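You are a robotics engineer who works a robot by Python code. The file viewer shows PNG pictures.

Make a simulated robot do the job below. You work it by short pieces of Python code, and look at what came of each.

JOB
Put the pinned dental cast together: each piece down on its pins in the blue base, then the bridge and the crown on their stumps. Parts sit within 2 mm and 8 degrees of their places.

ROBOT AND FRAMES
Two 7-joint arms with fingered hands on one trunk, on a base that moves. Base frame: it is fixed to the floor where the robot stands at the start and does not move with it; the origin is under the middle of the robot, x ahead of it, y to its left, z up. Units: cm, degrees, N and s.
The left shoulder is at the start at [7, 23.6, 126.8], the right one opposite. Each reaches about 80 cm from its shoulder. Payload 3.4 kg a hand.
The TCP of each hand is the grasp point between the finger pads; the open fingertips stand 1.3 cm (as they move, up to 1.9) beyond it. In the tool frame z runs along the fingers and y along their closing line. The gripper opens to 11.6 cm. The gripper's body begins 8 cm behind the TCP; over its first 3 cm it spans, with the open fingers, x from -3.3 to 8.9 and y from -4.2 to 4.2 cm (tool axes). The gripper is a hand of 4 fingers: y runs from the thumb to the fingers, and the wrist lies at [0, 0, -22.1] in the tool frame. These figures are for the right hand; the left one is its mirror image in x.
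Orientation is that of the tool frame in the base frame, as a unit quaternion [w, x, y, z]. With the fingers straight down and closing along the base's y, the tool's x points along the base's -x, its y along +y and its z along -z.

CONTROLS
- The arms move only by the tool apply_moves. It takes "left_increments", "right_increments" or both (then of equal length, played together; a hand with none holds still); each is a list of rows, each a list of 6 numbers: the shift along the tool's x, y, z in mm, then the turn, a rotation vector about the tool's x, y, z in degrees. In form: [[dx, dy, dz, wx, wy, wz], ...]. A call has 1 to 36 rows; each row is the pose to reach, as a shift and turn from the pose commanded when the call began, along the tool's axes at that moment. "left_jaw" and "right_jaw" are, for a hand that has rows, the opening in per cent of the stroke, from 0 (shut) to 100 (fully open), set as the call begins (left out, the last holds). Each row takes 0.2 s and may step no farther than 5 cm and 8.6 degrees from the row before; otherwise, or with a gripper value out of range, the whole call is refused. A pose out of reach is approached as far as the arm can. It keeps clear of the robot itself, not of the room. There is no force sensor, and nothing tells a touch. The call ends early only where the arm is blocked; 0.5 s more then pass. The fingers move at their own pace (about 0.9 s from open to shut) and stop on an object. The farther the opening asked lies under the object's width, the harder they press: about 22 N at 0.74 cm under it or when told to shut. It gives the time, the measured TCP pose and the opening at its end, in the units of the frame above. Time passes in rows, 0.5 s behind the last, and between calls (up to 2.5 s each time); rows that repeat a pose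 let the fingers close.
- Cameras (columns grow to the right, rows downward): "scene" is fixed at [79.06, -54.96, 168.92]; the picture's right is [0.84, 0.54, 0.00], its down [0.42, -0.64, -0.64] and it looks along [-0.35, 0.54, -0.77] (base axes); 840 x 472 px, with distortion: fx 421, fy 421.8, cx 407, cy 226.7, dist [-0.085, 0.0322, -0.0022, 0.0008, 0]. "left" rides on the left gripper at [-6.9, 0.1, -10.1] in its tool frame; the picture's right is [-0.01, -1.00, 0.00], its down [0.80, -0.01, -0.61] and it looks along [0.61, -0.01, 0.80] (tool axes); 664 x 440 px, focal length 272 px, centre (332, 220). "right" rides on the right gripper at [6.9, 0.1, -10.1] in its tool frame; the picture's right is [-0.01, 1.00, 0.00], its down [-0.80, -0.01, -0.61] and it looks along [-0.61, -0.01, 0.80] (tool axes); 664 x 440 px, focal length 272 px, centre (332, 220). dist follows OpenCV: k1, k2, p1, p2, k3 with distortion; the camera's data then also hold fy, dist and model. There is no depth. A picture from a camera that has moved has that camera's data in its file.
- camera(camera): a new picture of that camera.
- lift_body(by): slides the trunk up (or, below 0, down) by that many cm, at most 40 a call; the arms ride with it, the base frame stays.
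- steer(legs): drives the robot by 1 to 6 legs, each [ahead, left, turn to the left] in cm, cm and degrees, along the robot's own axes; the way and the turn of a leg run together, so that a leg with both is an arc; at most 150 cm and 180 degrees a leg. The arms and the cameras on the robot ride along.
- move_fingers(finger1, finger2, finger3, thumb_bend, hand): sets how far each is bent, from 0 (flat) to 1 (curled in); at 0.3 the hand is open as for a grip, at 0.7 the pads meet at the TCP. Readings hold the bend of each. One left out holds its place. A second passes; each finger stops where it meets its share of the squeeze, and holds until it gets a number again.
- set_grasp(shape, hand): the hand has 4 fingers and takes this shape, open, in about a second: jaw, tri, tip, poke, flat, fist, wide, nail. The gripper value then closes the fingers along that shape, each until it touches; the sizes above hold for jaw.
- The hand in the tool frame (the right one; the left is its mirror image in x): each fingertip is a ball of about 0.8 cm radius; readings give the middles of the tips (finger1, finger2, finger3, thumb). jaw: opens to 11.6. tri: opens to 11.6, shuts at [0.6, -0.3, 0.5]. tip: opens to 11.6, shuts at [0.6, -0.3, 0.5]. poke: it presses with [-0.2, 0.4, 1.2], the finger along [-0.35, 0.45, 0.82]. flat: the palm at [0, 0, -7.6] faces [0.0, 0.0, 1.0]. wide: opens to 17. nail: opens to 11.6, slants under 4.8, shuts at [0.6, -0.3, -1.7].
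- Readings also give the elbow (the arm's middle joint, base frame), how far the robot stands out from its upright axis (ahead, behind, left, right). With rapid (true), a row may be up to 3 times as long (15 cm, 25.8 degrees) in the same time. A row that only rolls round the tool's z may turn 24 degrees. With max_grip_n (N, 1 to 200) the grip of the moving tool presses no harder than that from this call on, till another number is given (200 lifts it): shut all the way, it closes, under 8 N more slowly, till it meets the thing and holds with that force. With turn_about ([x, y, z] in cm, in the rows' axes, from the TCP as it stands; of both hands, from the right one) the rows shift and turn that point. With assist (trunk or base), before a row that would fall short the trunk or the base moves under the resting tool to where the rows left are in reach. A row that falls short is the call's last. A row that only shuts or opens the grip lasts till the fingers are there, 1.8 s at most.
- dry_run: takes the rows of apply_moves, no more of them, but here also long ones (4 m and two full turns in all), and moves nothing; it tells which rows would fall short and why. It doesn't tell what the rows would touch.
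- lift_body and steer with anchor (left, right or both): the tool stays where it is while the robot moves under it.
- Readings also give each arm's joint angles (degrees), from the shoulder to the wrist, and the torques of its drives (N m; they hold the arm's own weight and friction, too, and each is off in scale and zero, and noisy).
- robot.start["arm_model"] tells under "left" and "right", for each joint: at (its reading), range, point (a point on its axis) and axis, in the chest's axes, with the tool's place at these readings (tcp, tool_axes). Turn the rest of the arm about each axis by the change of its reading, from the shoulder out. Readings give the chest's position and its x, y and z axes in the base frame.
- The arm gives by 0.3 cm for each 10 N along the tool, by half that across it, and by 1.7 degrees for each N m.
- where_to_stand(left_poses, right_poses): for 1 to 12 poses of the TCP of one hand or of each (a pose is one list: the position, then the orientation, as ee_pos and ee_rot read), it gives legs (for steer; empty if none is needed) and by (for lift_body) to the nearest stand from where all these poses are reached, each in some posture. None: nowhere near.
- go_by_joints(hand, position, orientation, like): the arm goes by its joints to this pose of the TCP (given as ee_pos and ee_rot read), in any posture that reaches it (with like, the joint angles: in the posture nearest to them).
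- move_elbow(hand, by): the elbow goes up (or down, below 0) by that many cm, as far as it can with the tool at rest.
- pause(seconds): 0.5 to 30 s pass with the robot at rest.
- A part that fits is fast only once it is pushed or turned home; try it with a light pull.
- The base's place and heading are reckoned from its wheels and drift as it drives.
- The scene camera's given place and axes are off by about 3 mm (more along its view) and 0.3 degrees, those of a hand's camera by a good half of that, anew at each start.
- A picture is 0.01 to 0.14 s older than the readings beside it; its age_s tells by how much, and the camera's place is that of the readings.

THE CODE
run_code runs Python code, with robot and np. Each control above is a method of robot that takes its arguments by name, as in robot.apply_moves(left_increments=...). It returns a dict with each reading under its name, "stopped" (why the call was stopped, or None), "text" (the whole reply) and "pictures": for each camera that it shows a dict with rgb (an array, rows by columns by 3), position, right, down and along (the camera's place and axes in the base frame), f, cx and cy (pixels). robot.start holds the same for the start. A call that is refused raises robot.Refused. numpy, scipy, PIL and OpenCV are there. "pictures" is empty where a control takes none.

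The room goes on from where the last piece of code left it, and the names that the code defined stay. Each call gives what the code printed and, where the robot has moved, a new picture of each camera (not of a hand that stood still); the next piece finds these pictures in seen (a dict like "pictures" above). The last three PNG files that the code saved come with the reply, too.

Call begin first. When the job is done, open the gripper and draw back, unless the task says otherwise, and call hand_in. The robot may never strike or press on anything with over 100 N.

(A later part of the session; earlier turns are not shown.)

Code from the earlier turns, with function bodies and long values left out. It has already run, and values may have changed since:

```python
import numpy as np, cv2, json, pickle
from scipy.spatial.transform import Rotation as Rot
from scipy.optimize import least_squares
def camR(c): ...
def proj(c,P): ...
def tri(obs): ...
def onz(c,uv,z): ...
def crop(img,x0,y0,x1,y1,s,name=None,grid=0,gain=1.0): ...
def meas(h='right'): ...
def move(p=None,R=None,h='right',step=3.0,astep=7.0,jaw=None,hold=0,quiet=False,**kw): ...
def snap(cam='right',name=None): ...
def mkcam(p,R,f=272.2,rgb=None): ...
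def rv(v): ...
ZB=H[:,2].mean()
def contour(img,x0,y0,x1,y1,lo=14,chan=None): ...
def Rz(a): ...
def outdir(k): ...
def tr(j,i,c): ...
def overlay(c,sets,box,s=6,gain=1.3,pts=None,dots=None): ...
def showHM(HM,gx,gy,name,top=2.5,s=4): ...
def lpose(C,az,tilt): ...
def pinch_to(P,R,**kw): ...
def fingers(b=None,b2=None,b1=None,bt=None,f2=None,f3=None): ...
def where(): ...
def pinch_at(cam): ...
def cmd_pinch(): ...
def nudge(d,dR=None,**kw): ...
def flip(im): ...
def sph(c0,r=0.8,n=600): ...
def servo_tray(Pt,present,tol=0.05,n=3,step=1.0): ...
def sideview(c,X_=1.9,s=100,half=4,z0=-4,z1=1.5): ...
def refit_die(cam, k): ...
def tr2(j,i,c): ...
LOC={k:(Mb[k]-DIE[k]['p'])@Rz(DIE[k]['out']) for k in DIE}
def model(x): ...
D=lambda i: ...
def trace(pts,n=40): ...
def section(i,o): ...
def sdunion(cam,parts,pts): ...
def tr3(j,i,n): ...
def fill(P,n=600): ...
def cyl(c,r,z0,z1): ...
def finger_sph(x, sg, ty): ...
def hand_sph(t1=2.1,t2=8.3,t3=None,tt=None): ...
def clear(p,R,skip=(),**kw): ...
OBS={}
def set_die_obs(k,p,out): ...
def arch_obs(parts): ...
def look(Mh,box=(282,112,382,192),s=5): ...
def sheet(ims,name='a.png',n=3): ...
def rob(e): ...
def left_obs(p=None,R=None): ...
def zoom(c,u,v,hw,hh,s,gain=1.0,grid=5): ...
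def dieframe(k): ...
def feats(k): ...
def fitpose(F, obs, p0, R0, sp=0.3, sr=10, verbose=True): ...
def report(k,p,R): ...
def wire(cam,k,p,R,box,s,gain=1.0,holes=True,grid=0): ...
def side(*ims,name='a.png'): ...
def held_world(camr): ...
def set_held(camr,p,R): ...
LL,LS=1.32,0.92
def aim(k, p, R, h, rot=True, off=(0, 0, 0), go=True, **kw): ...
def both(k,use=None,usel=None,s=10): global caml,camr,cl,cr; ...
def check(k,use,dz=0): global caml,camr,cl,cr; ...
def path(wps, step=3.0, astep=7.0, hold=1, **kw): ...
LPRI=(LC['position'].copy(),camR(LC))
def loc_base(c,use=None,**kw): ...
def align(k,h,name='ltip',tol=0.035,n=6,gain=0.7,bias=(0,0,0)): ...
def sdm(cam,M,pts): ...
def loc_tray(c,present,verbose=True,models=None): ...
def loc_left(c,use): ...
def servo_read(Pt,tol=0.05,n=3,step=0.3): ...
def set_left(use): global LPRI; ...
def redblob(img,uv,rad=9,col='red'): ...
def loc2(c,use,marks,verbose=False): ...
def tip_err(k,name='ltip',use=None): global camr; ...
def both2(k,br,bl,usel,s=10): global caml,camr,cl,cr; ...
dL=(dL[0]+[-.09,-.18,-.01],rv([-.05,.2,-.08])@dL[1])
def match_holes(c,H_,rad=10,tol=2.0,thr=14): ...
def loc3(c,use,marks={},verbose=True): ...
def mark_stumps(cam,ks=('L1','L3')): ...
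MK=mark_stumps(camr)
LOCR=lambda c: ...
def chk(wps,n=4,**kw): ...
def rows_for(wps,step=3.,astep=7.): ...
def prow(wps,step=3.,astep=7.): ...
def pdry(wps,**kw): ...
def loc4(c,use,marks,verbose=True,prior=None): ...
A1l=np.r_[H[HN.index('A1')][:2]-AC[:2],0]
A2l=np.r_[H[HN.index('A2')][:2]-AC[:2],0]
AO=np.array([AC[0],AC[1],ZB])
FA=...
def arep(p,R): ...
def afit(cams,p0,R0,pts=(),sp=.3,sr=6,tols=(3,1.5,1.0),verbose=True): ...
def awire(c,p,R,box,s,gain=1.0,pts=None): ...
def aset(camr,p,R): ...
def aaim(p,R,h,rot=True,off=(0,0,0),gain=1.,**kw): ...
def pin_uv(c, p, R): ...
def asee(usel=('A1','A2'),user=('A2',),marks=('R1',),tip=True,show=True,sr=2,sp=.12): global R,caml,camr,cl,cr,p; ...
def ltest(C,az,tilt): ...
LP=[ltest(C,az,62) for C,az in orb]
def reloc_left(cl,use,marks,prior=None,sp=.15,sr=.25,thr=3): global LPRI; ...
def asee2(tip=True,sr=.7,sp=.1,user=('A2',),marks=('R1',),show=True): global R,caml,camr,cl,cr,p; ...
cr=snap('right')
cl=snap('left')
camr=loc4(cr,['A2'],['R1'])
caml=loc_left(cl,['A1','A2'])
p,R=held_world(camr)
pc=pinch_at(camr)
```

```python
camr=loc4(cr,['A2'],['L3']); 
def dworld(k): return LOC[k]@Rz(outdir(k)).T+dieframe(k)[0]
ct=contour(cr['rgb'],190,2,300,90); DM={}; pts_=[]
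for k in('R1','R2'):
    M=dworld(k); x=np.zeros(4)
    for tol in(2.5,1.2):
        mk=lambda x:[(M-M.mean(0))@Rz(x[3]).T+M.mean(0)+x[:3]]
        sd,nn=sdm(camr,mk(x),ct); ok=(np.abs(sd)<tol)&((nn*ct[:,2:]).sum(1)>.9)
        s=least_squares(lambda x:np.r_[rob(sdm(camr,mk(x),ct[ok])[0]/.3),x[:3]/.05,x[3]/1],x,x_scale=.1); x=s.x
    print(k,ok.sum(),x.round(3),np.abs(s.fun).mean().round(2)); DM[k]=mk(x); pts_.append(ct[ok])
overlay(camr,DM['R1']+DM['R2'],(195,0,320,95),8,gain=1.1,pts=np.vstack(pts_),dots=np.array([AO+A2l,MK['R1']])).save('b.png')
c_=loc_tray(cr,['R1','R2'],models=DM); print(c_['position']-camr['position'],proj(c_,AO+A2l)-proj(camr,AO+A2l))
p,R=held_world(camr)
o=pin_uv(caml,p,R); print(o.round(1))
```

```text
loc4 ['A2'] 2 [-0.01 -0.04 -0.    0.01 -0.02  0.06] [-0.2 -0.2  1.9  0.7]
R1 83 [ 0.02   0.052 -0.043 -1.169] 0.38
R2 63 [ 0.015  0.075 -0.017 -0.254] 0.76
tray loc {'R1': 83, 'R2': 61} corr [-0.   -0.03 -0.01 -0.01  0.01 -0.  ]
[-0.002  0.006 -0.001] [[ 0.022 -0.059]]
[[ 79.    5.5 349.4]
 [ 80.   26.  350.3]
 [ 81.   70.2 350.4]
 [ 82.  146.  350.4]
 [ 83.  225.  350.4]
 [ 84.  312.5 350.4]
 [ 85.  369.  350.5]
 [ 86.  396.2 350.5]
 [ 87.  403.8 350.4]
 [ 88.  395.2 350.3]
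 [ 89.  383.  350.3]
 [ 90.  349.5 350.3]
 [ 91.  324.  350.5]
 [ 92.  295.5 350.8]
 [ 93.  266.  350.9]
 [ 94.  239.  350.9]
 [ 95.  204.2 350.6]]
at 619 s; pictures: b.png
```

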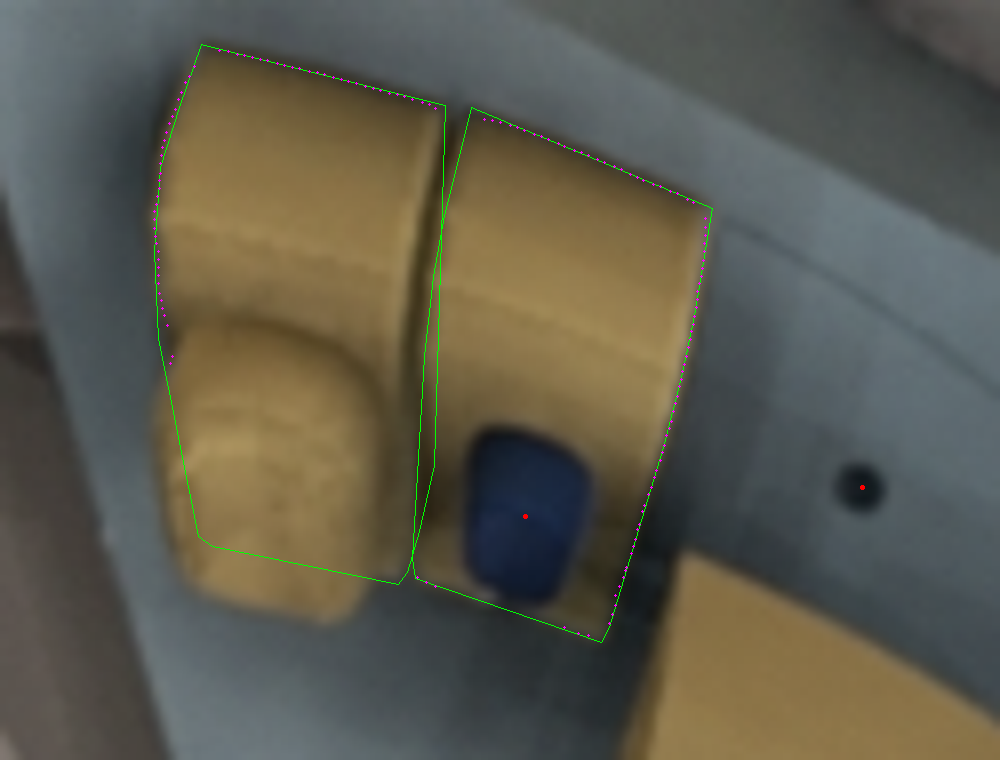

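```python
def tipobs(caml,p,R):
    o=pin_uv(caml,p,R); full=np.sort(o[:,1])[-4]; i=np.argmax(o[:,1]>0.35*full); vt=np.interp(.35*full,o[i-1:i+1,1],o[i-1:i+1,0]); ut=o[i+1:i+6,2].mean()
    print('tip px',round(ut,2),round(vt,2),'pred',proj(caml,p+R@FA['ltip'])[0].round(2),'hole',proj(caml,AO+A1l)[0].round(2)); return (caml,'ltip',np.array([ut,vt-.6]),(.15,.5))
def lbox(c,p): ul=proj(c,p+[0,0,.6])[0].astype(int); return (ul[0]-38,ul[1]-30,ul[0]+48,ul[1]+8)
def asee3(tip=True,sr=.7,sp=.1,extra=(),store=True,snapit=True,tols=(2,1.)):
    global cr,cl,camr,caml,p,R
    if snapit: cr=snap('right'); cl=snap('left')
    camr=loc_tray(cr,['R1','R2'],models=DM); caml=mkcam(*LPRI,272.2,cl['rgb']); p,R=held_world(camr)
    print('rigid',end=' '); arep(p,R)
    L=[caml]+list(extra); pts=[tipobs(c,p,R) for c in L] if tip else []
    p,R,sel=afit([(camr,(255,60,370,175))]+[(c,lbox(c,p)) for c in L],p,R,pts,sp=sp,sr=sr,tols=tols); arep(p,R)
    if store: aset(camr,p,R)
    bl=lbox(caml,p)
    side(awire(camr,p,R,(230,30,370,215),4,pts=sel[0]),awire(caml,p,R,(bl[0]-3,bl[1]-22,bl[2]+12,bl[3]+22),8,1.1,pts=sel[1]),name='a.png')
caml=reloc_left(cl,['A1','A2'],['L1','L3'],sp=.05,sr=.1)
asee3(sr=3,sp=.2,snapit=False,tols=(3.5,2,1))
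Rt=rv([0,-3,0]); dR=Rt@R.T; tip=p+R@FA['ltip']; pc=pinch_at(camr); d=AO+A1l+[0,0,.62]+dR@(pc-tip)-pc; print(d)
nudge(d,dR,step=.3,hold=2,quiet=True)
asee3()
```

```text
left ['A1', 'A2'] [-0.01  0.01 -0.   -0.03 -0.02 -0.02] [ 1.2 -1.6 -0.4  1.4 -0.7  1.8 -1.1 -0.5]
tray loc {'R1': 83, 'R2': 61} corr [-0.   -0.03 -0.01 -0.01  0.01 -0.  ]
rigid rot [ 0.4  0.  -1.7] ltip [0.035 0.099 1.186] stip [-0.068  0.061  1.563] org [-0.016  0.073  2.494]
tip px 350.44 81.84 pred [351.01  83.23] hole [349.64  60.58]
n [156, 47] dx [-0.03  0.05 -0.07  0.59  0.97  2.12  0.02  0.29] sd [0.01 0.02 0.02 0.4  0.59 0.39 0.11 0.13]
rot [0.9 1.  0.4] ltip [-0.079  0.141  1.142] stip [-0.046  0.145  1.463] org [-0.043  0.125  2.422]
[-0.112 -0.096 -0.529]
tray loc {'R1': 77, 'R2': 61} corr [-0.04  0.01  0.03 -0.    0.   -0.  ]
rigid rot [ 0.1 -2.8  0.2] ltip [-0.095  0.046  0.638] stip [-0.105  0.049  1.091] org [-0.154  0.045  1.983]
tip px 348.95 73.53 pred [349.22  72.22] hole [349.64  60.58]
n [147, 42] dx [-0.01 -0.01 -0.02 -0.25 -0.37  0.06  0.07  0.33] sd [0.01 0.01 0.01 0.31 0.43 0.29 0.11 0.13]
rot [-0.1 -3.1  0.2] ltip [-0.097  0.034  0.61 ] stip [-0.106  0.041  1.086] org [-0.163  0.04   1.967]
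at 620 s; pictures: scene, right, a.png
```

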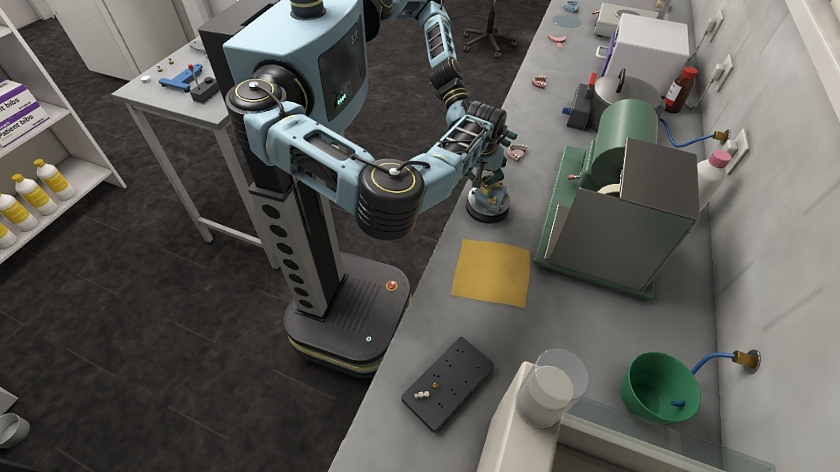

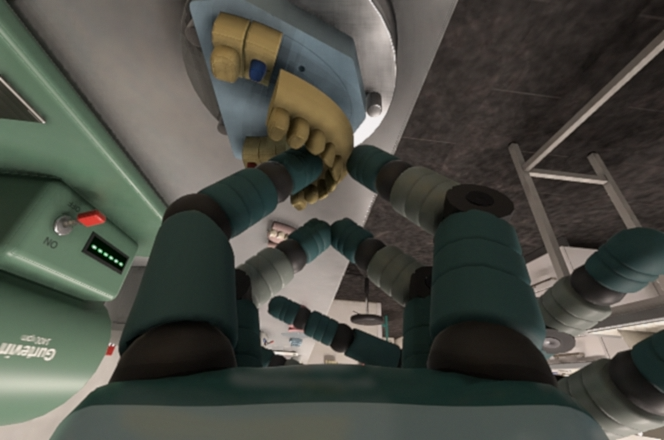

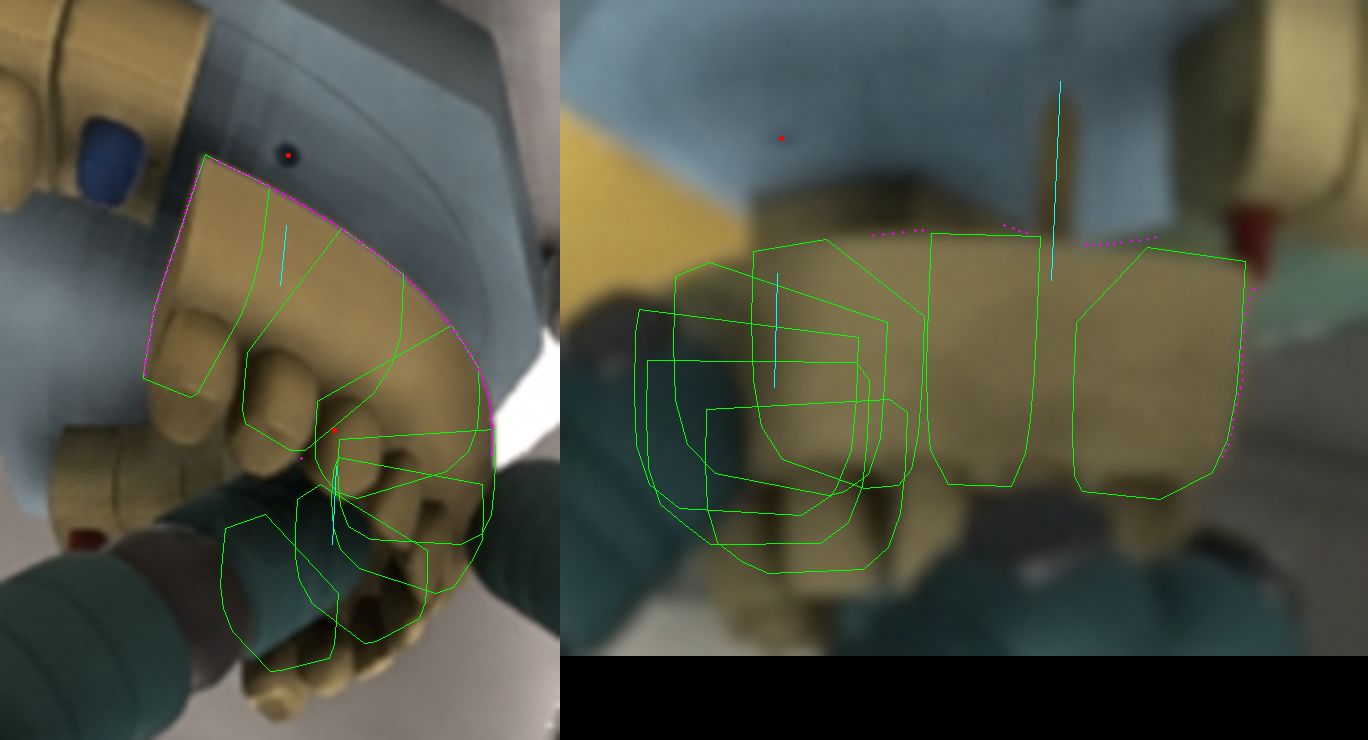

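```python
camA=reloc_left(cl,['A1','A2'],[],sp=.05,sr=.1)
pr,Rr=meas('right'); save_left=OBS['left'].copy()
LB=ltest((54,34.5,102.5),-82,62)
for pl,Rl in (LP[1],LB): move(pl,Rl,h='left',step=2,astep=5)
move(h='left',hold=3)
left_obs(); cam_=set_left(['A1','A2']); cl=snap('left'); caml=reloc_left(cl,['A1','A2'],['L1','L3'])
asee3(extra=[camA],sr=1.5)
crop(cl['rgb'],265,25,345,105,12,grid=5,gain=1.2).save('b.png')
```

```text
left ['A1'] [ 0.    0.01 -0.01  0.01  0.01  0.01] [ 0. -0.]
(54, 34.5, 102.5) -82 62 [ 55.8  22.5 103.9] right hand 4.5 {'base': np.float64(9.7), 'stand': np.float64(10.6), 'lathe': np.float64(6.6), 'L1': np.float64(11.0), 'L3': np.float64(9.7)} zmin 100.6
left t 622.0 at [ 53.37  21.25 103.77] err [ 0.16 -0.11 -0.08] rot err [0.05 0.27 0.11] w 17.07
left t 623.6 at [ 55.7   22.28 103.71] err [-0.09 -0.2  -0.14] rot err [-0.39 -0.11 -0.1 ] w 17.07
left t 624.4 at [ 55.73  22.28 103.69] err [-0.06 -0.2  -0.16] rot err [-0.22 -0.05 -0.03] w 17.07
left holes ['A2'] rms 0.00 corr [-0.46 -0.11  0.24 -0.08  0.02 -0.1 ]
left ['A2'] [ 0.11  0.25 -0.1  -0.44  0.2  -0.25] [-1.6  1.8  5.5 -3.1  4.9 -2.8]
tray loc {'R1': 74, 'R2': 64} corr [-0.04  0.01  0.03 -0.    0.   -0.  ]
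rigid rot [-0.2 -3.1  0.3] ltip [-0.087  0.035  0.607] stip [-0.095  0.042  1.084] org [-0.152  0.041  1.964]
Traceback (most recent call last):
  File "code130", line 7, in <module>
    asee3(extra=[camA],sr=1.5)
    ~~~~~^^^^^^^^^^^^^^^^^^^^^
  File "code129", line 10, in asee3
    L=[caml]+list(extra); pts=[tipobs(c,p,R) for c in L] if tip else []
                               ~~~~~~^^^^^^^
  File "code129", line 2, in tipobs
    o=pin_uv(caml,p,R); full=np.sort(o[:,1])[-4]; i=np.argmax(o[:,1]>0.35*full); vt=np.interp(.35*full,o[i-1:i+1,1],o[i-1:i+1,0]); ut=o[i+1:i+6,2].mean()
                                                                                    ~~~~~~~~~^^^^^^^^^^^^^^^^^^^^^^^^^^^^^^^^^^^^
ValueError: array of sample points is empty
at 624 s; pictures: scene, left
```

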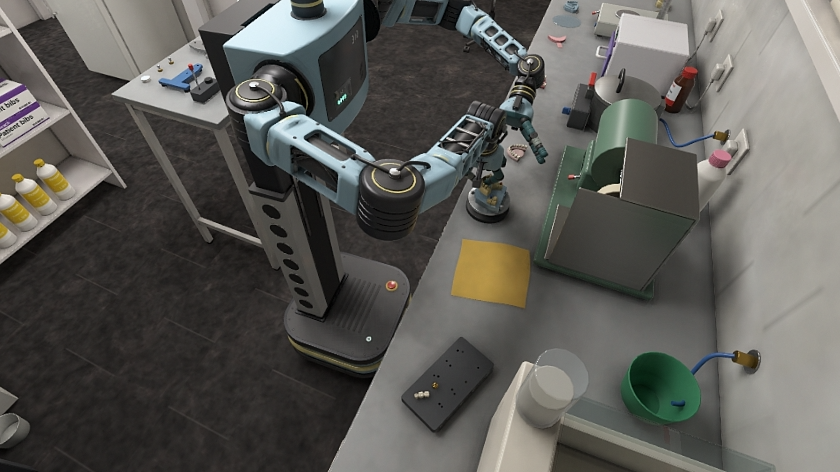

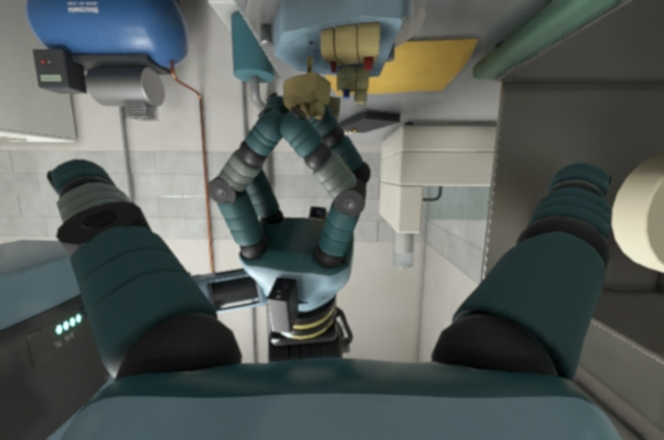

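```python
def left_prior(c): return (c['position']+dL[0],dL[1]@camR(c))
cl=snap('left'); pr_=left_prior(cl)
c1=reloc_left(cl,[],['L1','L3'],prior=pr_); c1=reloc_left(cl,[],['L1','L3'],sp=.1,sr=.15)
print(proj(c1,np.array([AO+A1l,AO+A2l])))
caml=reloc_left(cl,['A1'],['L1','L3'],sp=.1,sr=.15)
overlay(caml,[],(275,20,385,125),9,gain=1.3,dots=np.array([AO+A1l,AO+A2l]+list(MK.values()))).save('b.png')
```

```text
left [] [-0.03  0.01  0.07 -0.08  0.07  0.  ] [-0.3  1.1  0.3 -0.9]
left [] [-0.    0.01  0.01 -0.01  0.02  0.01] [-0.2  1.   0.2 -0.9]
[[311.165  41.196]
 [325.649  66.405]]
left ['A1'] [ 0.01 -0.   -0.02  0.08 -0.09 -0.  ] [ 0.5 -0.8 -0.9  2.1 -0.5  0.7]
at 624 s; pictures: b.png
```

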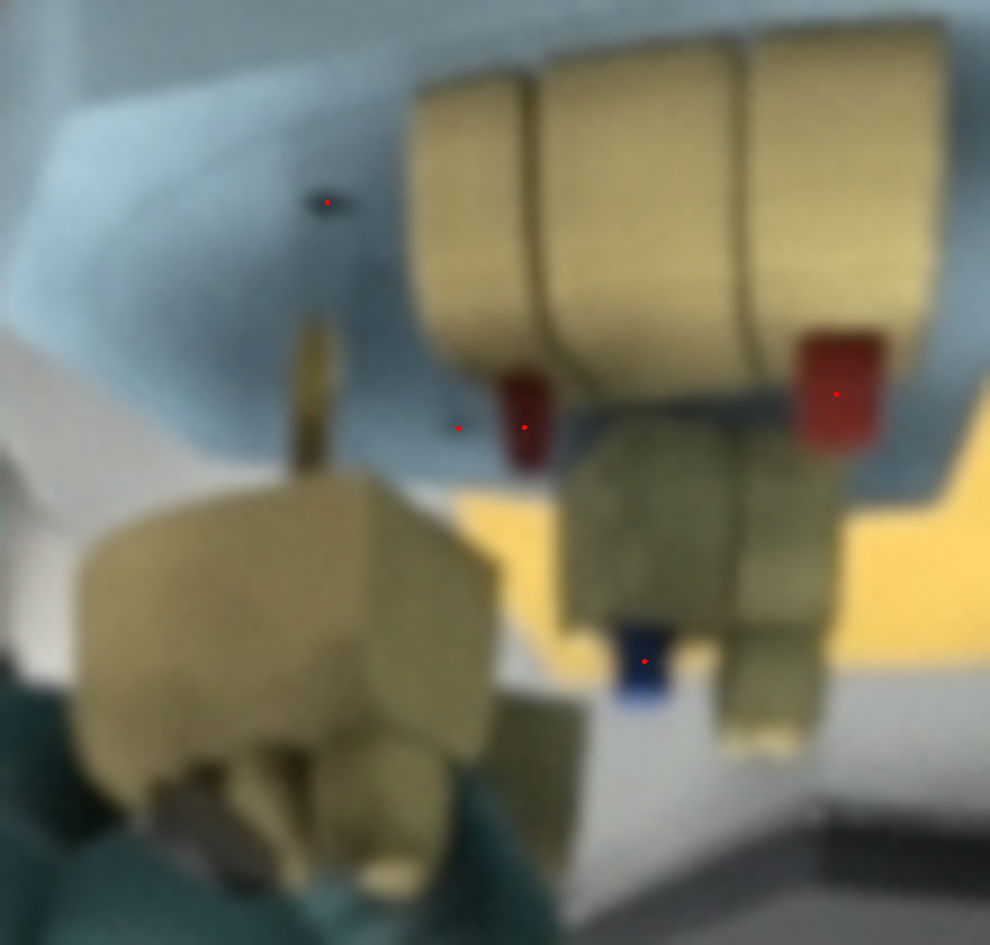

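```python
caml=reloc_left(cl,['A1','A2'],['L1','L3','R1'],sp=.1,sr=.15)
asee3(extra=[camA],sr=1.5,snapit=False)
o1=tipobs(caml,p,R); o2=tipobs(camA,p,R); t,e=tri([(caml,o1[2]),(camA,o2[2])]); print('tip tri',t-AO-A1l,e)
```

```text
left ['A1', 'A2'] [-0.03  0.01  0.   -0.   -0.07  0.09] [-0.2 -1.2  1.3  0.9 -1.   2.  -0.7  0.4 -0.2 -1.5]
tray loc {'R1': 74, 'R2': 64} corr [-0.04  0.01  0.03 -0.    0.   -0.  ]
rigid rot [-0.2 -3.1  0.3] ltip [-0.087  0.035  0.607] stip [-0.095  0.042  1.084] org [-0.152  0.041  1.964]
tip px 309.59 55.02 pred [309.33  53.35] hole [310.77  41.93]
tip px 348.95 73.5 pred [348.9   72.15] hole [349.4   61.03]
n [150, 51, 33] dx [ 0.   -0.01  0.03  0.49 -0.42 -0.14  0.04  0.05  0.47] sd [0.   0.01 0.01 0.23 0.24 0.15 0.11 0.12 0.12]
rot [ 0.3 -3.5  0.1] ltip [-0.072  0.036  0.646] stip [-0.092  0.036  1.102] org [-0.151  0.029  1.992]
tip px 309.64 54.96 pred [309.6   54.11] hole [310.77  41.93]
tip px 348.95 73.5 pred [349.04  72.98] hole [349.4   61.03]
tip tri [-0.07   0.027  0.647] [0.15, 0.15]
at 624 s; pictures: a.png
```

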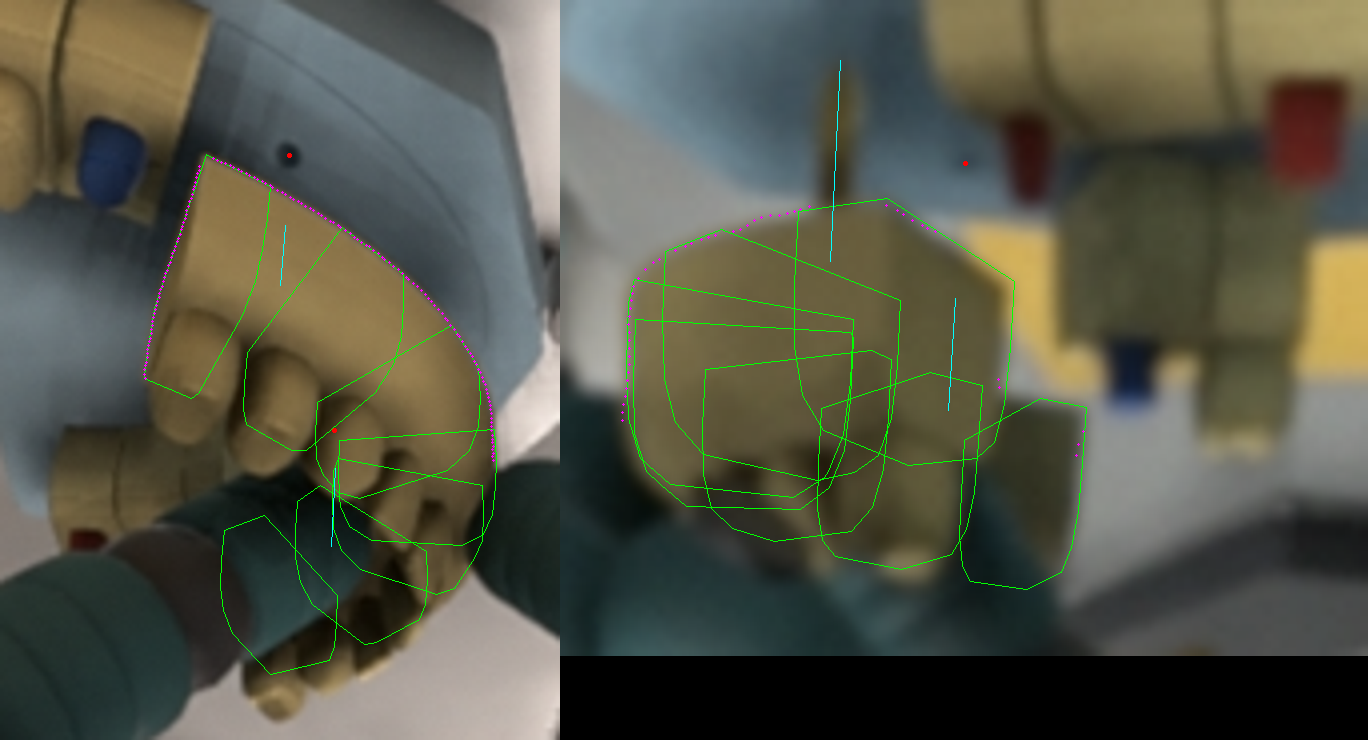

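```python
def aerr(name='ltip'):
    global camr,cr,p,R
    cr=snap('right'); camr=loc_tray(cr,['R1','R2'],models=DM,verbose=False); p,R=held_world(camr); return p+R@FA[name]-AO-(A1l if name=='ltip' else A2l)
def aalign(h,name='ltip',tol=.03,n=6,gain=.75,bias=(0,0,0)):
    for i in range(n):
        e=aerr(name)-[0,0,h]-np.array(bias); print(' e',e.round(3))
        if np.linalg.norm(e[:2])<tol and abs(e[2])<.07: return True
        nudge(-gain*e,step=.2,hold=1,quiet=True)
print(aalign(.17)); asee3(store=False)
crop(cl['rgb'],285,25,345,85,14,grid=5,gain=1.2).save('b.png')
```

```text
e [-0.071  0.038  0.473]
 e [0.017 0.085 0.039]
 e [-0.011  0.028  0.043]
 e [-0.004  0.01   0.057]
True
tray loc {'R1': 59, 'R2': 65} corr [-0.05 -0.02  0.01 -0.01  0.01 -0.01]
rigid rot [ 0.3 -3.5  0.1] ltip [-0.003  0.011  0.224] stip [-0.02   0.012  0.68 ] org [-0.08   0.005  1.57 ]
tip px 310.86 47.16 pred [310.75  46.21] hole [310.77  41.93]
n [147, 55] dx [-0.    0.01  0.02  0.51 -0.26 -0.17  0.19  0.21] sd [0.   0.02 0.01 0.39 0.25 0.16 0.13 0.13]
rot [ 0.8 -3.8 -0. ] ltip [0.004 0.03  0.262] stip [-0.026  0.023  0.692] org [-0.085  0.011  1.594]
at 626 s; pictures: scene, right, a.png, b.png
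```

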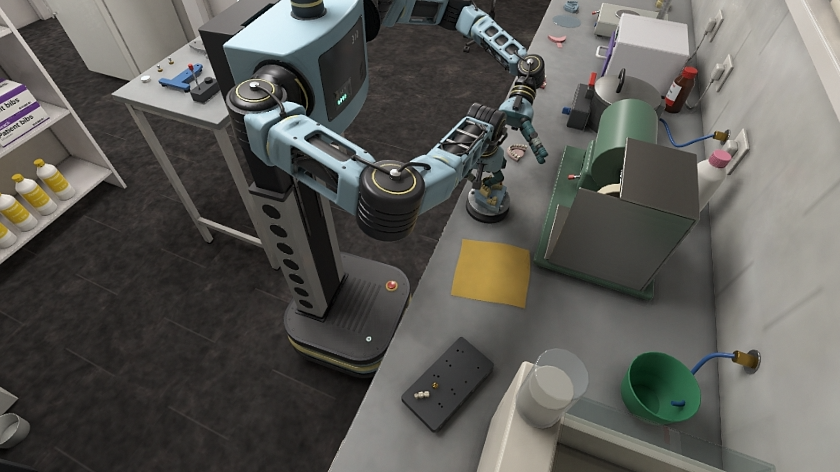

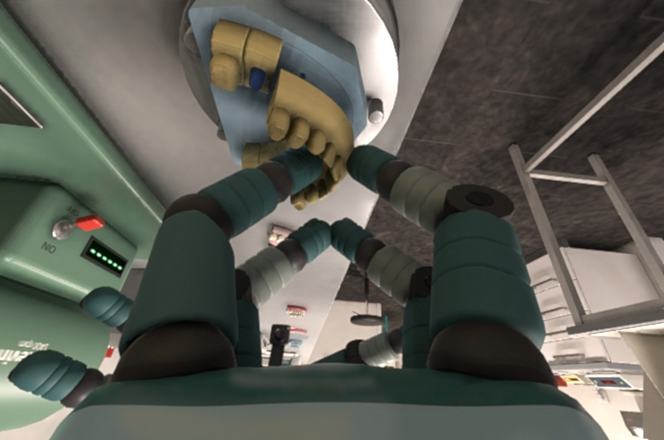

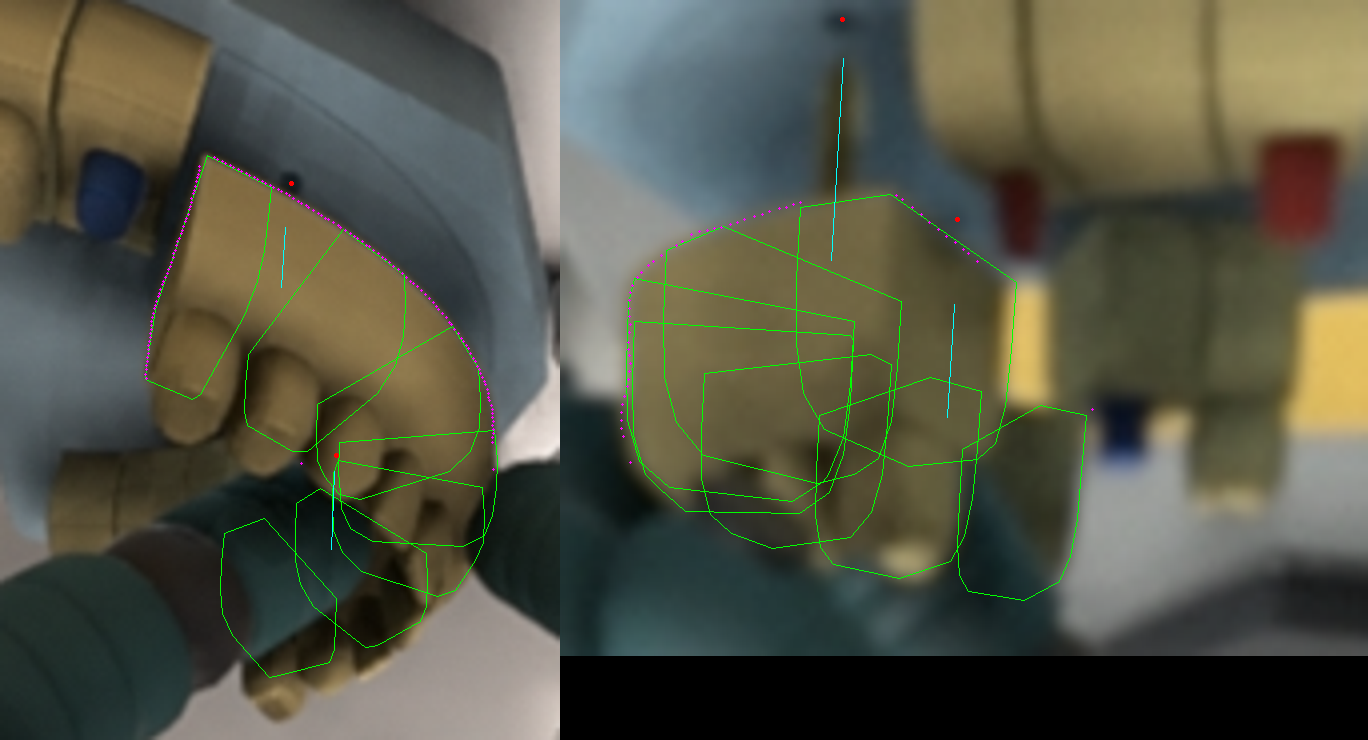

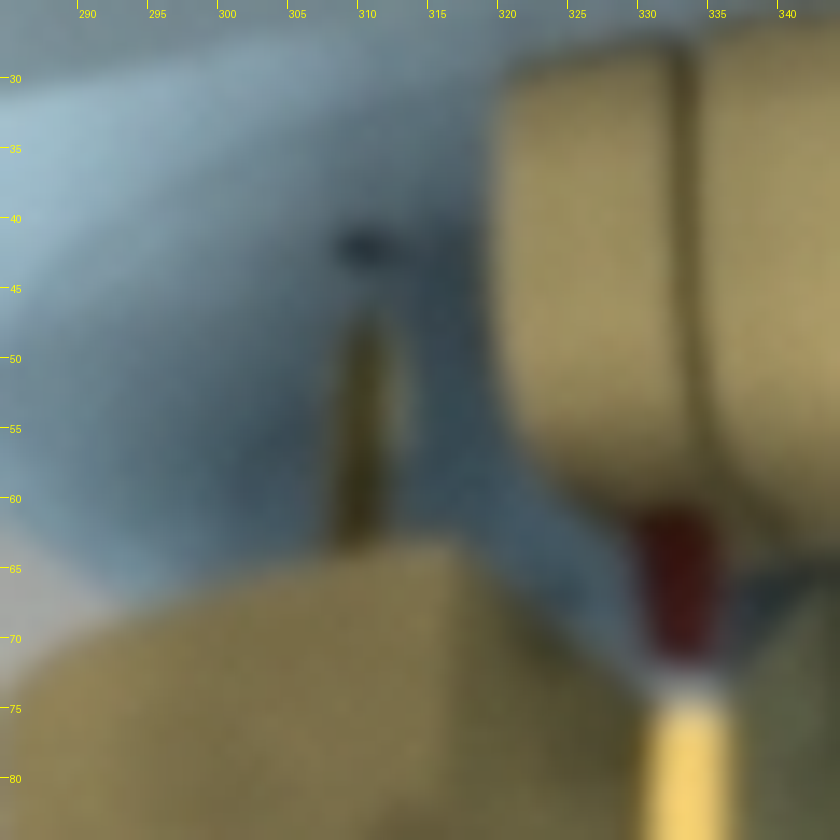

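```python
import cv2
def patch_shift(a,b,box):
    x0,y0,x1,y1=box; f=lambda im:(im[...,0].astype(np.float32)+im[...,1]-im[...,2]*1.0)
    A_,B_=f(a),f(b); T=A_[y0:y1,x0:x1]; S_=B_[y0-8:y1+8,x0-8:x1+8]; r=cv2.matchTemplate(S_,T,cv2.TM_CCOEFF_NORMED); j,i=np.unravel_index(r.argmax(),r.shape)
    sub=lambda m,c,p_:0 if m is None else .5*(m-p_)/(m-2*c+p_)
    dx=i-8+(sub(r[j,i-1],r[j,i],r[j,i+1]) if 0<i<16 else 0); dy=j-8+(sub(r[j-1,i],r[j,i],r[j+1,i]) if 0<j<16 else 0)
    return np.array([dx,dy])
ref=cr['rgb'].copy()
def slip(): return np.r_[patch_shift(ref,cr['rgb'],(272,108,325,152)),patch_shift(ref,cr['rgb'],(290,186,325,212))]
e=aerr()
for i in range(4):
    nudge([-.6*e[0],-.6*e[1],-.14],step=.1,hold=1,quiet=True); e=aerr(); s_=slip(); print(e.round(3),aerr('stip').round(3),s_.round(1))
    if np.abs(s_).max()>1.3 or e[2]<-.25: break
cl=snap('left'); side(crop(cr['rgb'],230,30,370,215,4),crop(cl['rgb'],280,20,350,90,11,grid=5,gain=1.2),name='a.png')
```

```text
Traceback (most recent call last):
  File "code134", line 12, in <module>
    nudge([-.6*e[0],-.6*e[1],-.14],step=.1,hold=1,quiet=True); e=aerr(); s_=slip(); print(e.round(3),aerr('stip').round(3),s_.round(1))
                                                                            ~~~~^^
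  File "code134", line 9, in slip
    def slip(): return np.r_[patch_shift(ref,cr['rgb'],(272,108,325,152)),patch_shift(ref,cr['rgb'],(290,186,325,212))]
                             ~~~~~~~~~~~^^^^^^^^^^^^^^^^^^^^^^^^^^^^^^^^^
  File "code134", line 4, in patch_shift
    A_,B_=f(a),f(b); T=A_[y0:y1,x0:x1]; S_=B_[y0-8:y1+8,x0-8:x1+8]; r=cv2.matchTemplate(S_,T,cv2.TM_CCOEFF_NORMED); j,i=np.unravel_index(r.argmax(),r.shape)
                                                                      ~~~~~~~~~~~~~~~~~^^^^^^^^^^^^^^^^^^^^^^^^^^^
cv2.error: OpenCV(4.12.0) /io/opencv/modules/imgproc/src/templmatch.cpp:1168: error: (-215:Assertion failed) (depth == CV_8U || depth == CV_32F) && type == _templ.type() && _img.dims() <= 2 in function 'matchTemplate'
at 627 s; pictures: scene
```

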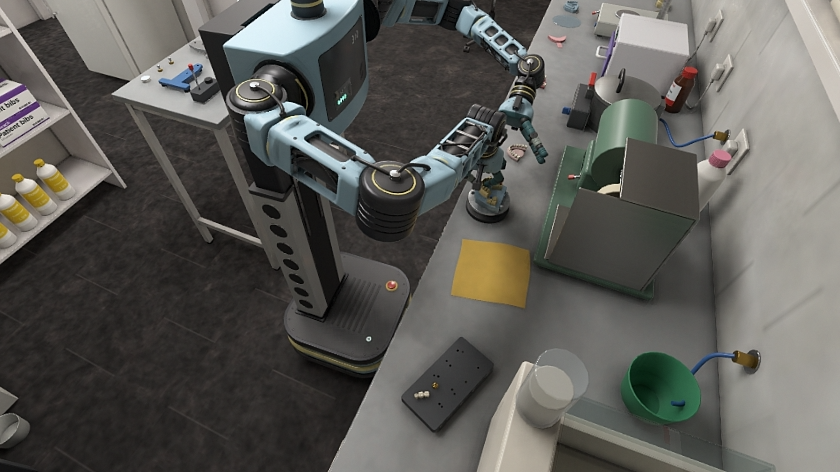

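```python
def patch_shift(a,b,box):
    x0,y0,x1,y1=box; f=lambda im:(im[...,0].astype(float)+im[...,1]-im[...,2]*1.0).astype(np.float32)
    A_,B_=f(a),f(b); T=A_[y0:y1,x0:x1].copy(); S_=B_[y0-8:y1+8,x0-8:x1+8].copy(); r=cv2.matchTemplate(S_,T,cv2.TM_CCOEFF_NORMED); j,i=np.unravel_index(r.argmax(),r.shape)
    sub=lambda m,c,p_:.5*(m-p_)/(m-2*c+p_)
    dx=i-8+(sub(r[j,i-1],r[j,i],r[j,i+1]) if 0<i<16 else 0); dy=j-8+(sub(r[j-1,i],r[j,i],r[j+1,i]) if 0<j<16 else 0)
    return np.array([dx,dy])
e=aerr(); print(e.round(3),slip().round(1))
for i in range(4):
    if np.linalg.norm(e[:2])>.05: nudge([-.7*e[0],-.7*e[1],0],step=.1,hold=1,quiet=True); e=aerr(); print('side',e.round(3))
    nudge([-.6*e[0],-.6*e[1],-.13],step=.1,hold=1,quiet=True); e=aerr(); s_=slip(); print(e.round(3),aerr('stip').round(3),s_.round(1))
    if np.abs(s_).max()>1.3 or e[2]<-.22: break
cl=snap('left'); side(crop(cr['rgb'],230,30,370,215,4),crop(cl['rgb'],280,20,350,90,11,grid=5,gain=1.2),name='a.png')
```

```text
[ 0.039 -0.073  0.022] [-0.   0.1  0.1  0. ]
side [-0.023 -0.064  0.029]
[-0.034 -0.058 -0.087] [-0.053 -0.059  0.372] [0.  0.1 0.1 0. ]
side [ 0.033 -0.002 -0.053]
[-0.015  0.044 -0.263] [-0.031  0.045  0.198] [ 0.7  0.4 -0.  -0.1]
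at 630 s; pictures: scene, a.png
```

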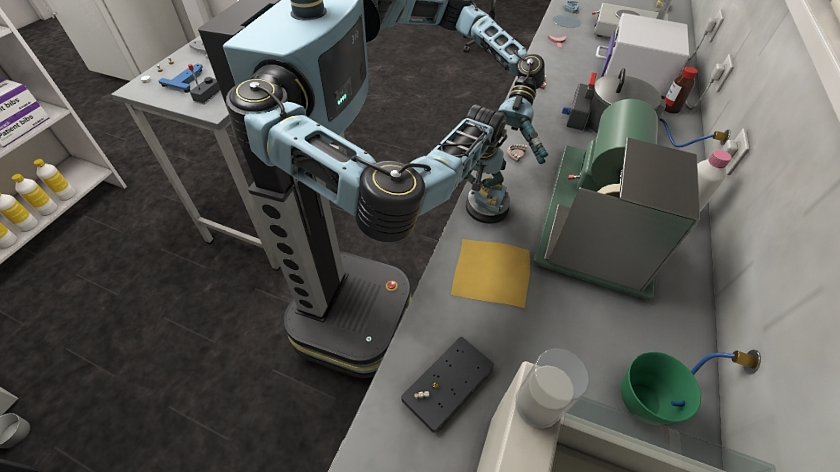

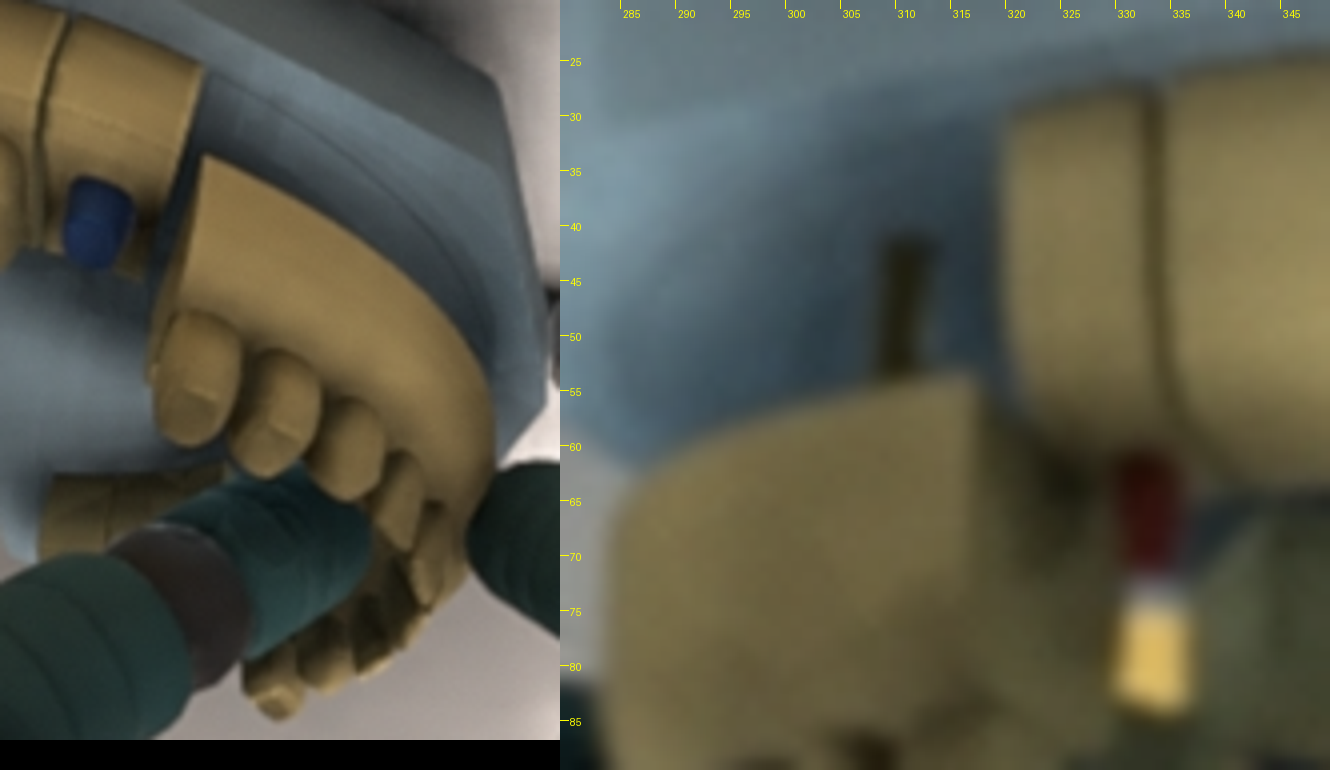

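```python
dR=rv([-.3,2.5,.3]); piv=AO+A1l; pc=pinch_at(camr); d=piv+dR@(pc-piv)-pc+[0,-.03,0]; print(d)
nudge(d,dR,step=.05,hold=1,quiet=True)
def stat():
    e=aerr('stip'); s_=slip(); er=p+R@FA['lroot']-AO-A1l; print('stip',e.round(3),'lroot',er.round(3),'rot',Rot.from_matrix(R).as_rotvec(degrees=True).round(1),'slip',s_.round(1)); return e,s_
e,s_=stat()
for i in range(4):
    if np.linalg.norm(e[:2])>.05 and e[2]>-.1: nudge([-.6*e[0],-.6*e[1],0],step=.1,hold=1,quiet=True); e,s_=stat()
    nudge([-.5*e[0],-.5*e[1],-.13],step=.1,hold=1,quiet=True); e,s_=stat()
    if np.abs(s_).max()>2 or e[2]<-.3: break
cl=snap('left'); side(crop(cr['rgb'],230,30,370,215,4),crop(cl['rgb'],280,20,350,90,11,grid=5,gain=1.2),name='a.png')
```

```text
[ 0.108 -0.021  0.034]
stip [-0.05  -0.022  0.237] lroot [-0.075 -0.024  1.133] rot [ 0.  -1.2  0.1] slip [0.7 0.6 0.1 0. ]
stip [0.054 0.006 0.241] lroot [0.029 0.004 1.134] rot [-0.  -1.1  0.1] slip [0.4 0.3 0.1 0.1]
stip [-0.014  0.009  0.203] lroot [-0.037  0.008  1.098] rot [-0.  -1.1  0.1] slip [ 0.7  0.5  0.1 -0.1]
stip [ 0.052 -0.002  0.023] lroot [ 0.032 -0.002  0.919] rot [-0.  -1.1  0. ] slip [ 0.5  0.3  0.2 -0.1]
stip [ 0.05  -0.004  0.002] lroot [ 0.031 -0.004  0.895] rot [-0.1 -1.1  0. ] slip [ 0.5 -0.   0.2 -0.1]
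stip [-0.017 -0.022 -0.138] lroot [-0.04  -0.023  0.757] rot [ 0.  -1.2  0.1] slip [ 0.7  0.3  0.2 -0.1]
stip [-0.021  0.042 -0.277] lroot [-0.044  0.04   0.619] rot [ 0.  -1.1  0.1] slip [ 0.7  1.9  0.5 -0.7]
at 634 s; pictures: scene, right, a.png
```

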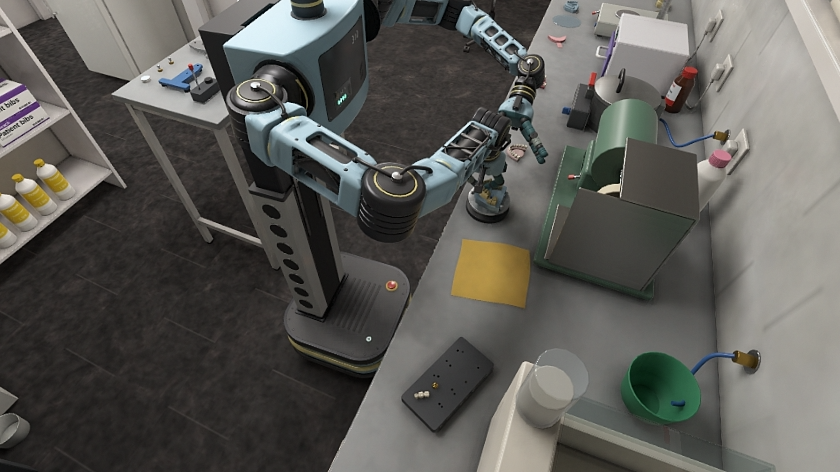

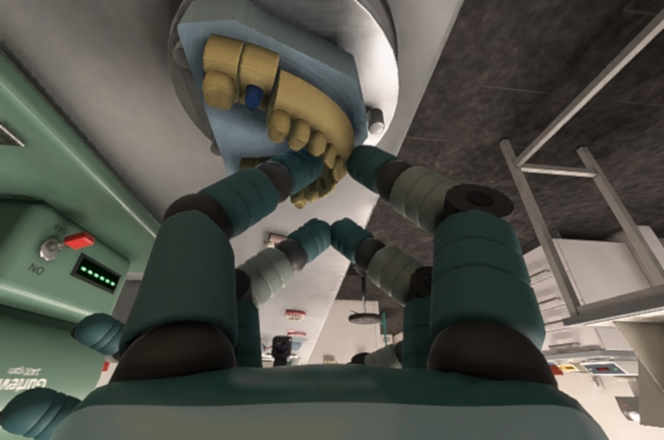

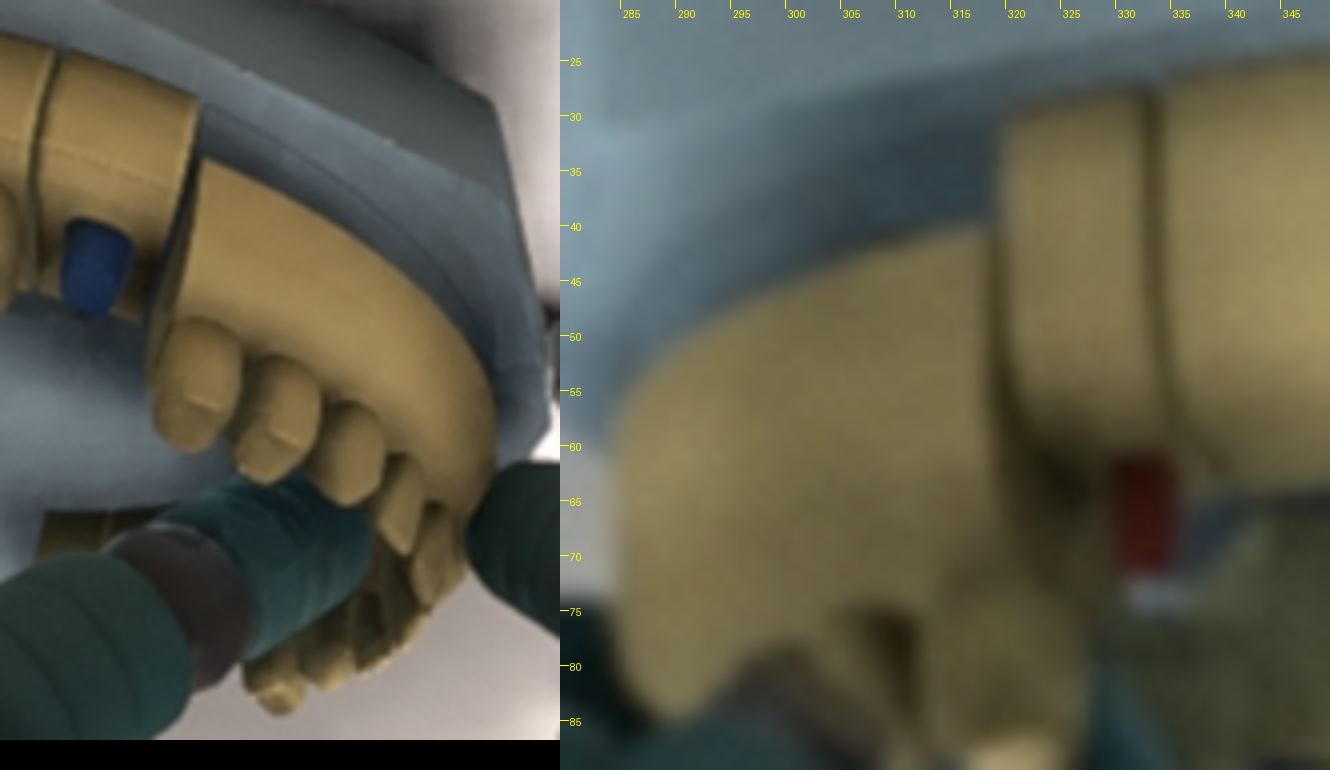

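```python
nudge([.03,-.06,0],rv([0,.8,0]),step=.1,hold=1,quiet=True); e,s_=stat()
if np.abs(s_).max()<2.2:
    nudge([-.5*e[0],-.5*e[1],-.13],step=.1,hold=1,quiet=True); e,s_=stat()
asee3(tip=False,store=False,sr=2)
```

```text
stip [-0.036 -0.002 -0.312] lroot [-0.051 -0.006  0.605] rot [ 0.1 -0.3  0.2] slip [ 0.7  1.3  0.3 -0.3]
stip [-0.01  -0.099 -0.478] lroot [-0.023 -0.101  0.432] rot [-0.  -0.4  0.1] slip [ 0.6 -0.4  0.8  0.3]
tray loc {'R1': 38, 'R2': 65} corr [ 0.01  0.03  0.02 -0.   -0.    0.01]
rigid rot [-0.  -0.4  0.1] ltip [-0.013 -0.101 -0.889] stip [-0.01  -0.099 -0.48 ] org [-0.02  -0.1    0.435]
n [111, 39] dx [ 0.01  0.02  0.02  0.31 -0.75 -0.38  0.29  0.32] sd [0.01 0.03 0.02 0.76 0.68 0.46 0.13 0.13]
rot [ 0.3 -1.2 -0.3] ltip [ 0.021 -0.07  -0.866] stip [-0.005 -0.078 -0.459] org [-0.015 -0.08   0.457]
at 636 s; pictures: scene, a.png
```

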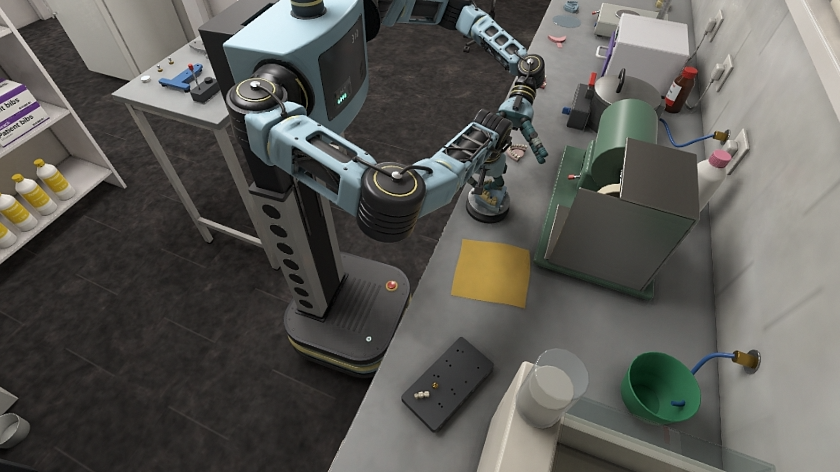

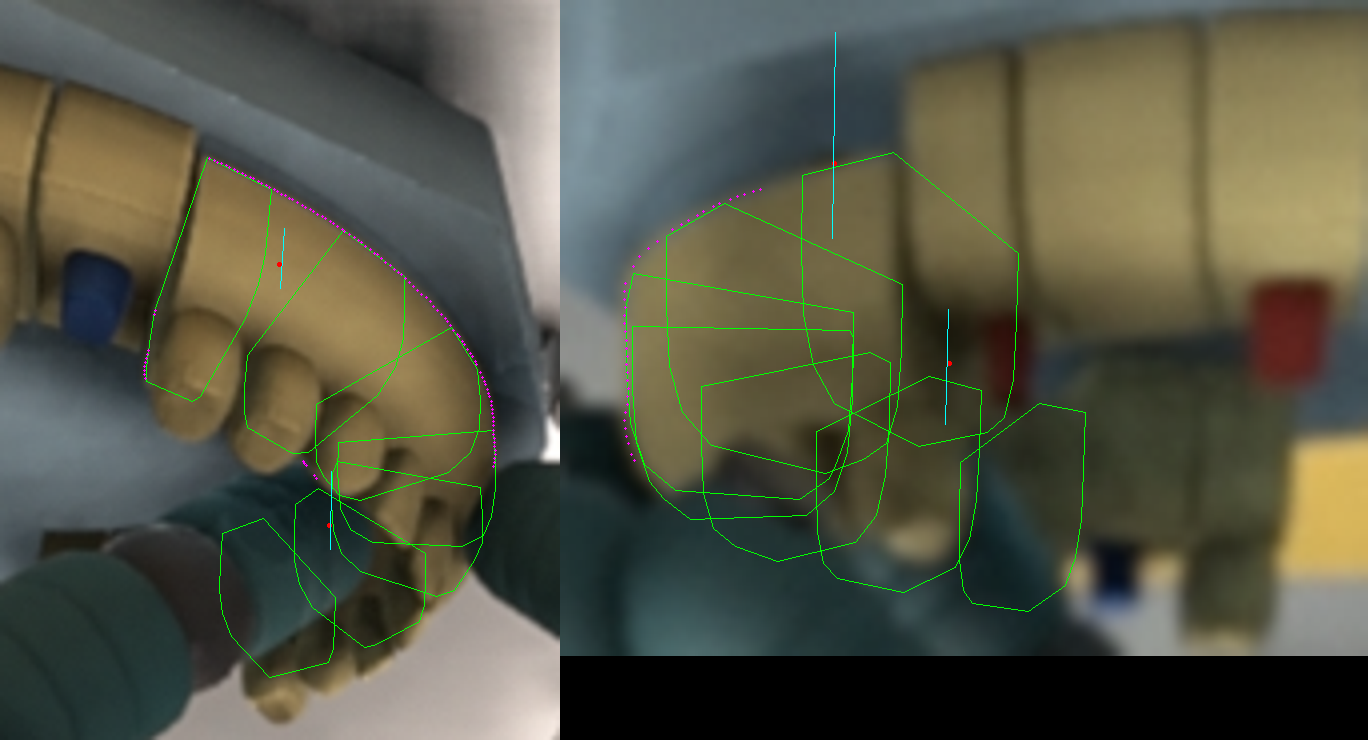

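```python
nudge([.01,.05,-.2],step=.1,hold=1,quiet=True); e,s_=stat()
if np.abs(s_).max()<2.5:
    nudge([-.4*e[0],-.4*e[1],-(e[2]+LS)+.02],step=.1,hold=1,quiet=True); e,s_=stat()
cl=snap('left'); side(crop(cr['rgb'],200,30,380,215,4),crop(cl['rgb'],275,15,350,90,9,grid=5,gain=1.2),name='a.png')
pr,Rr=meas('right'); print(clear(pr,Rr,t1=2.0,t2=2.0))
```

```text
stip [ 0.037 -0.041 -0.591] lroot [ 0.023 -0.045  0.326] rot [ 0.1 -0.4  0.1] slip [ 0.8 -0.2  0.1 -0.1]
stip [ 0.012  0.029 -0.888] lroot [-0.004  0.026  0.022] rot [-0.  -0.4  0.2] slip [ 0.9  0.3  0.3 -0.5]
{'stand': 1.65, 'base': 0.12, 'L3': 1.58, 'L2': 0.89, 'L1': 0.51, 'R2': 1.36, 'R1': 1.19}
at 638 s; pictures: scene, right, a.png
```

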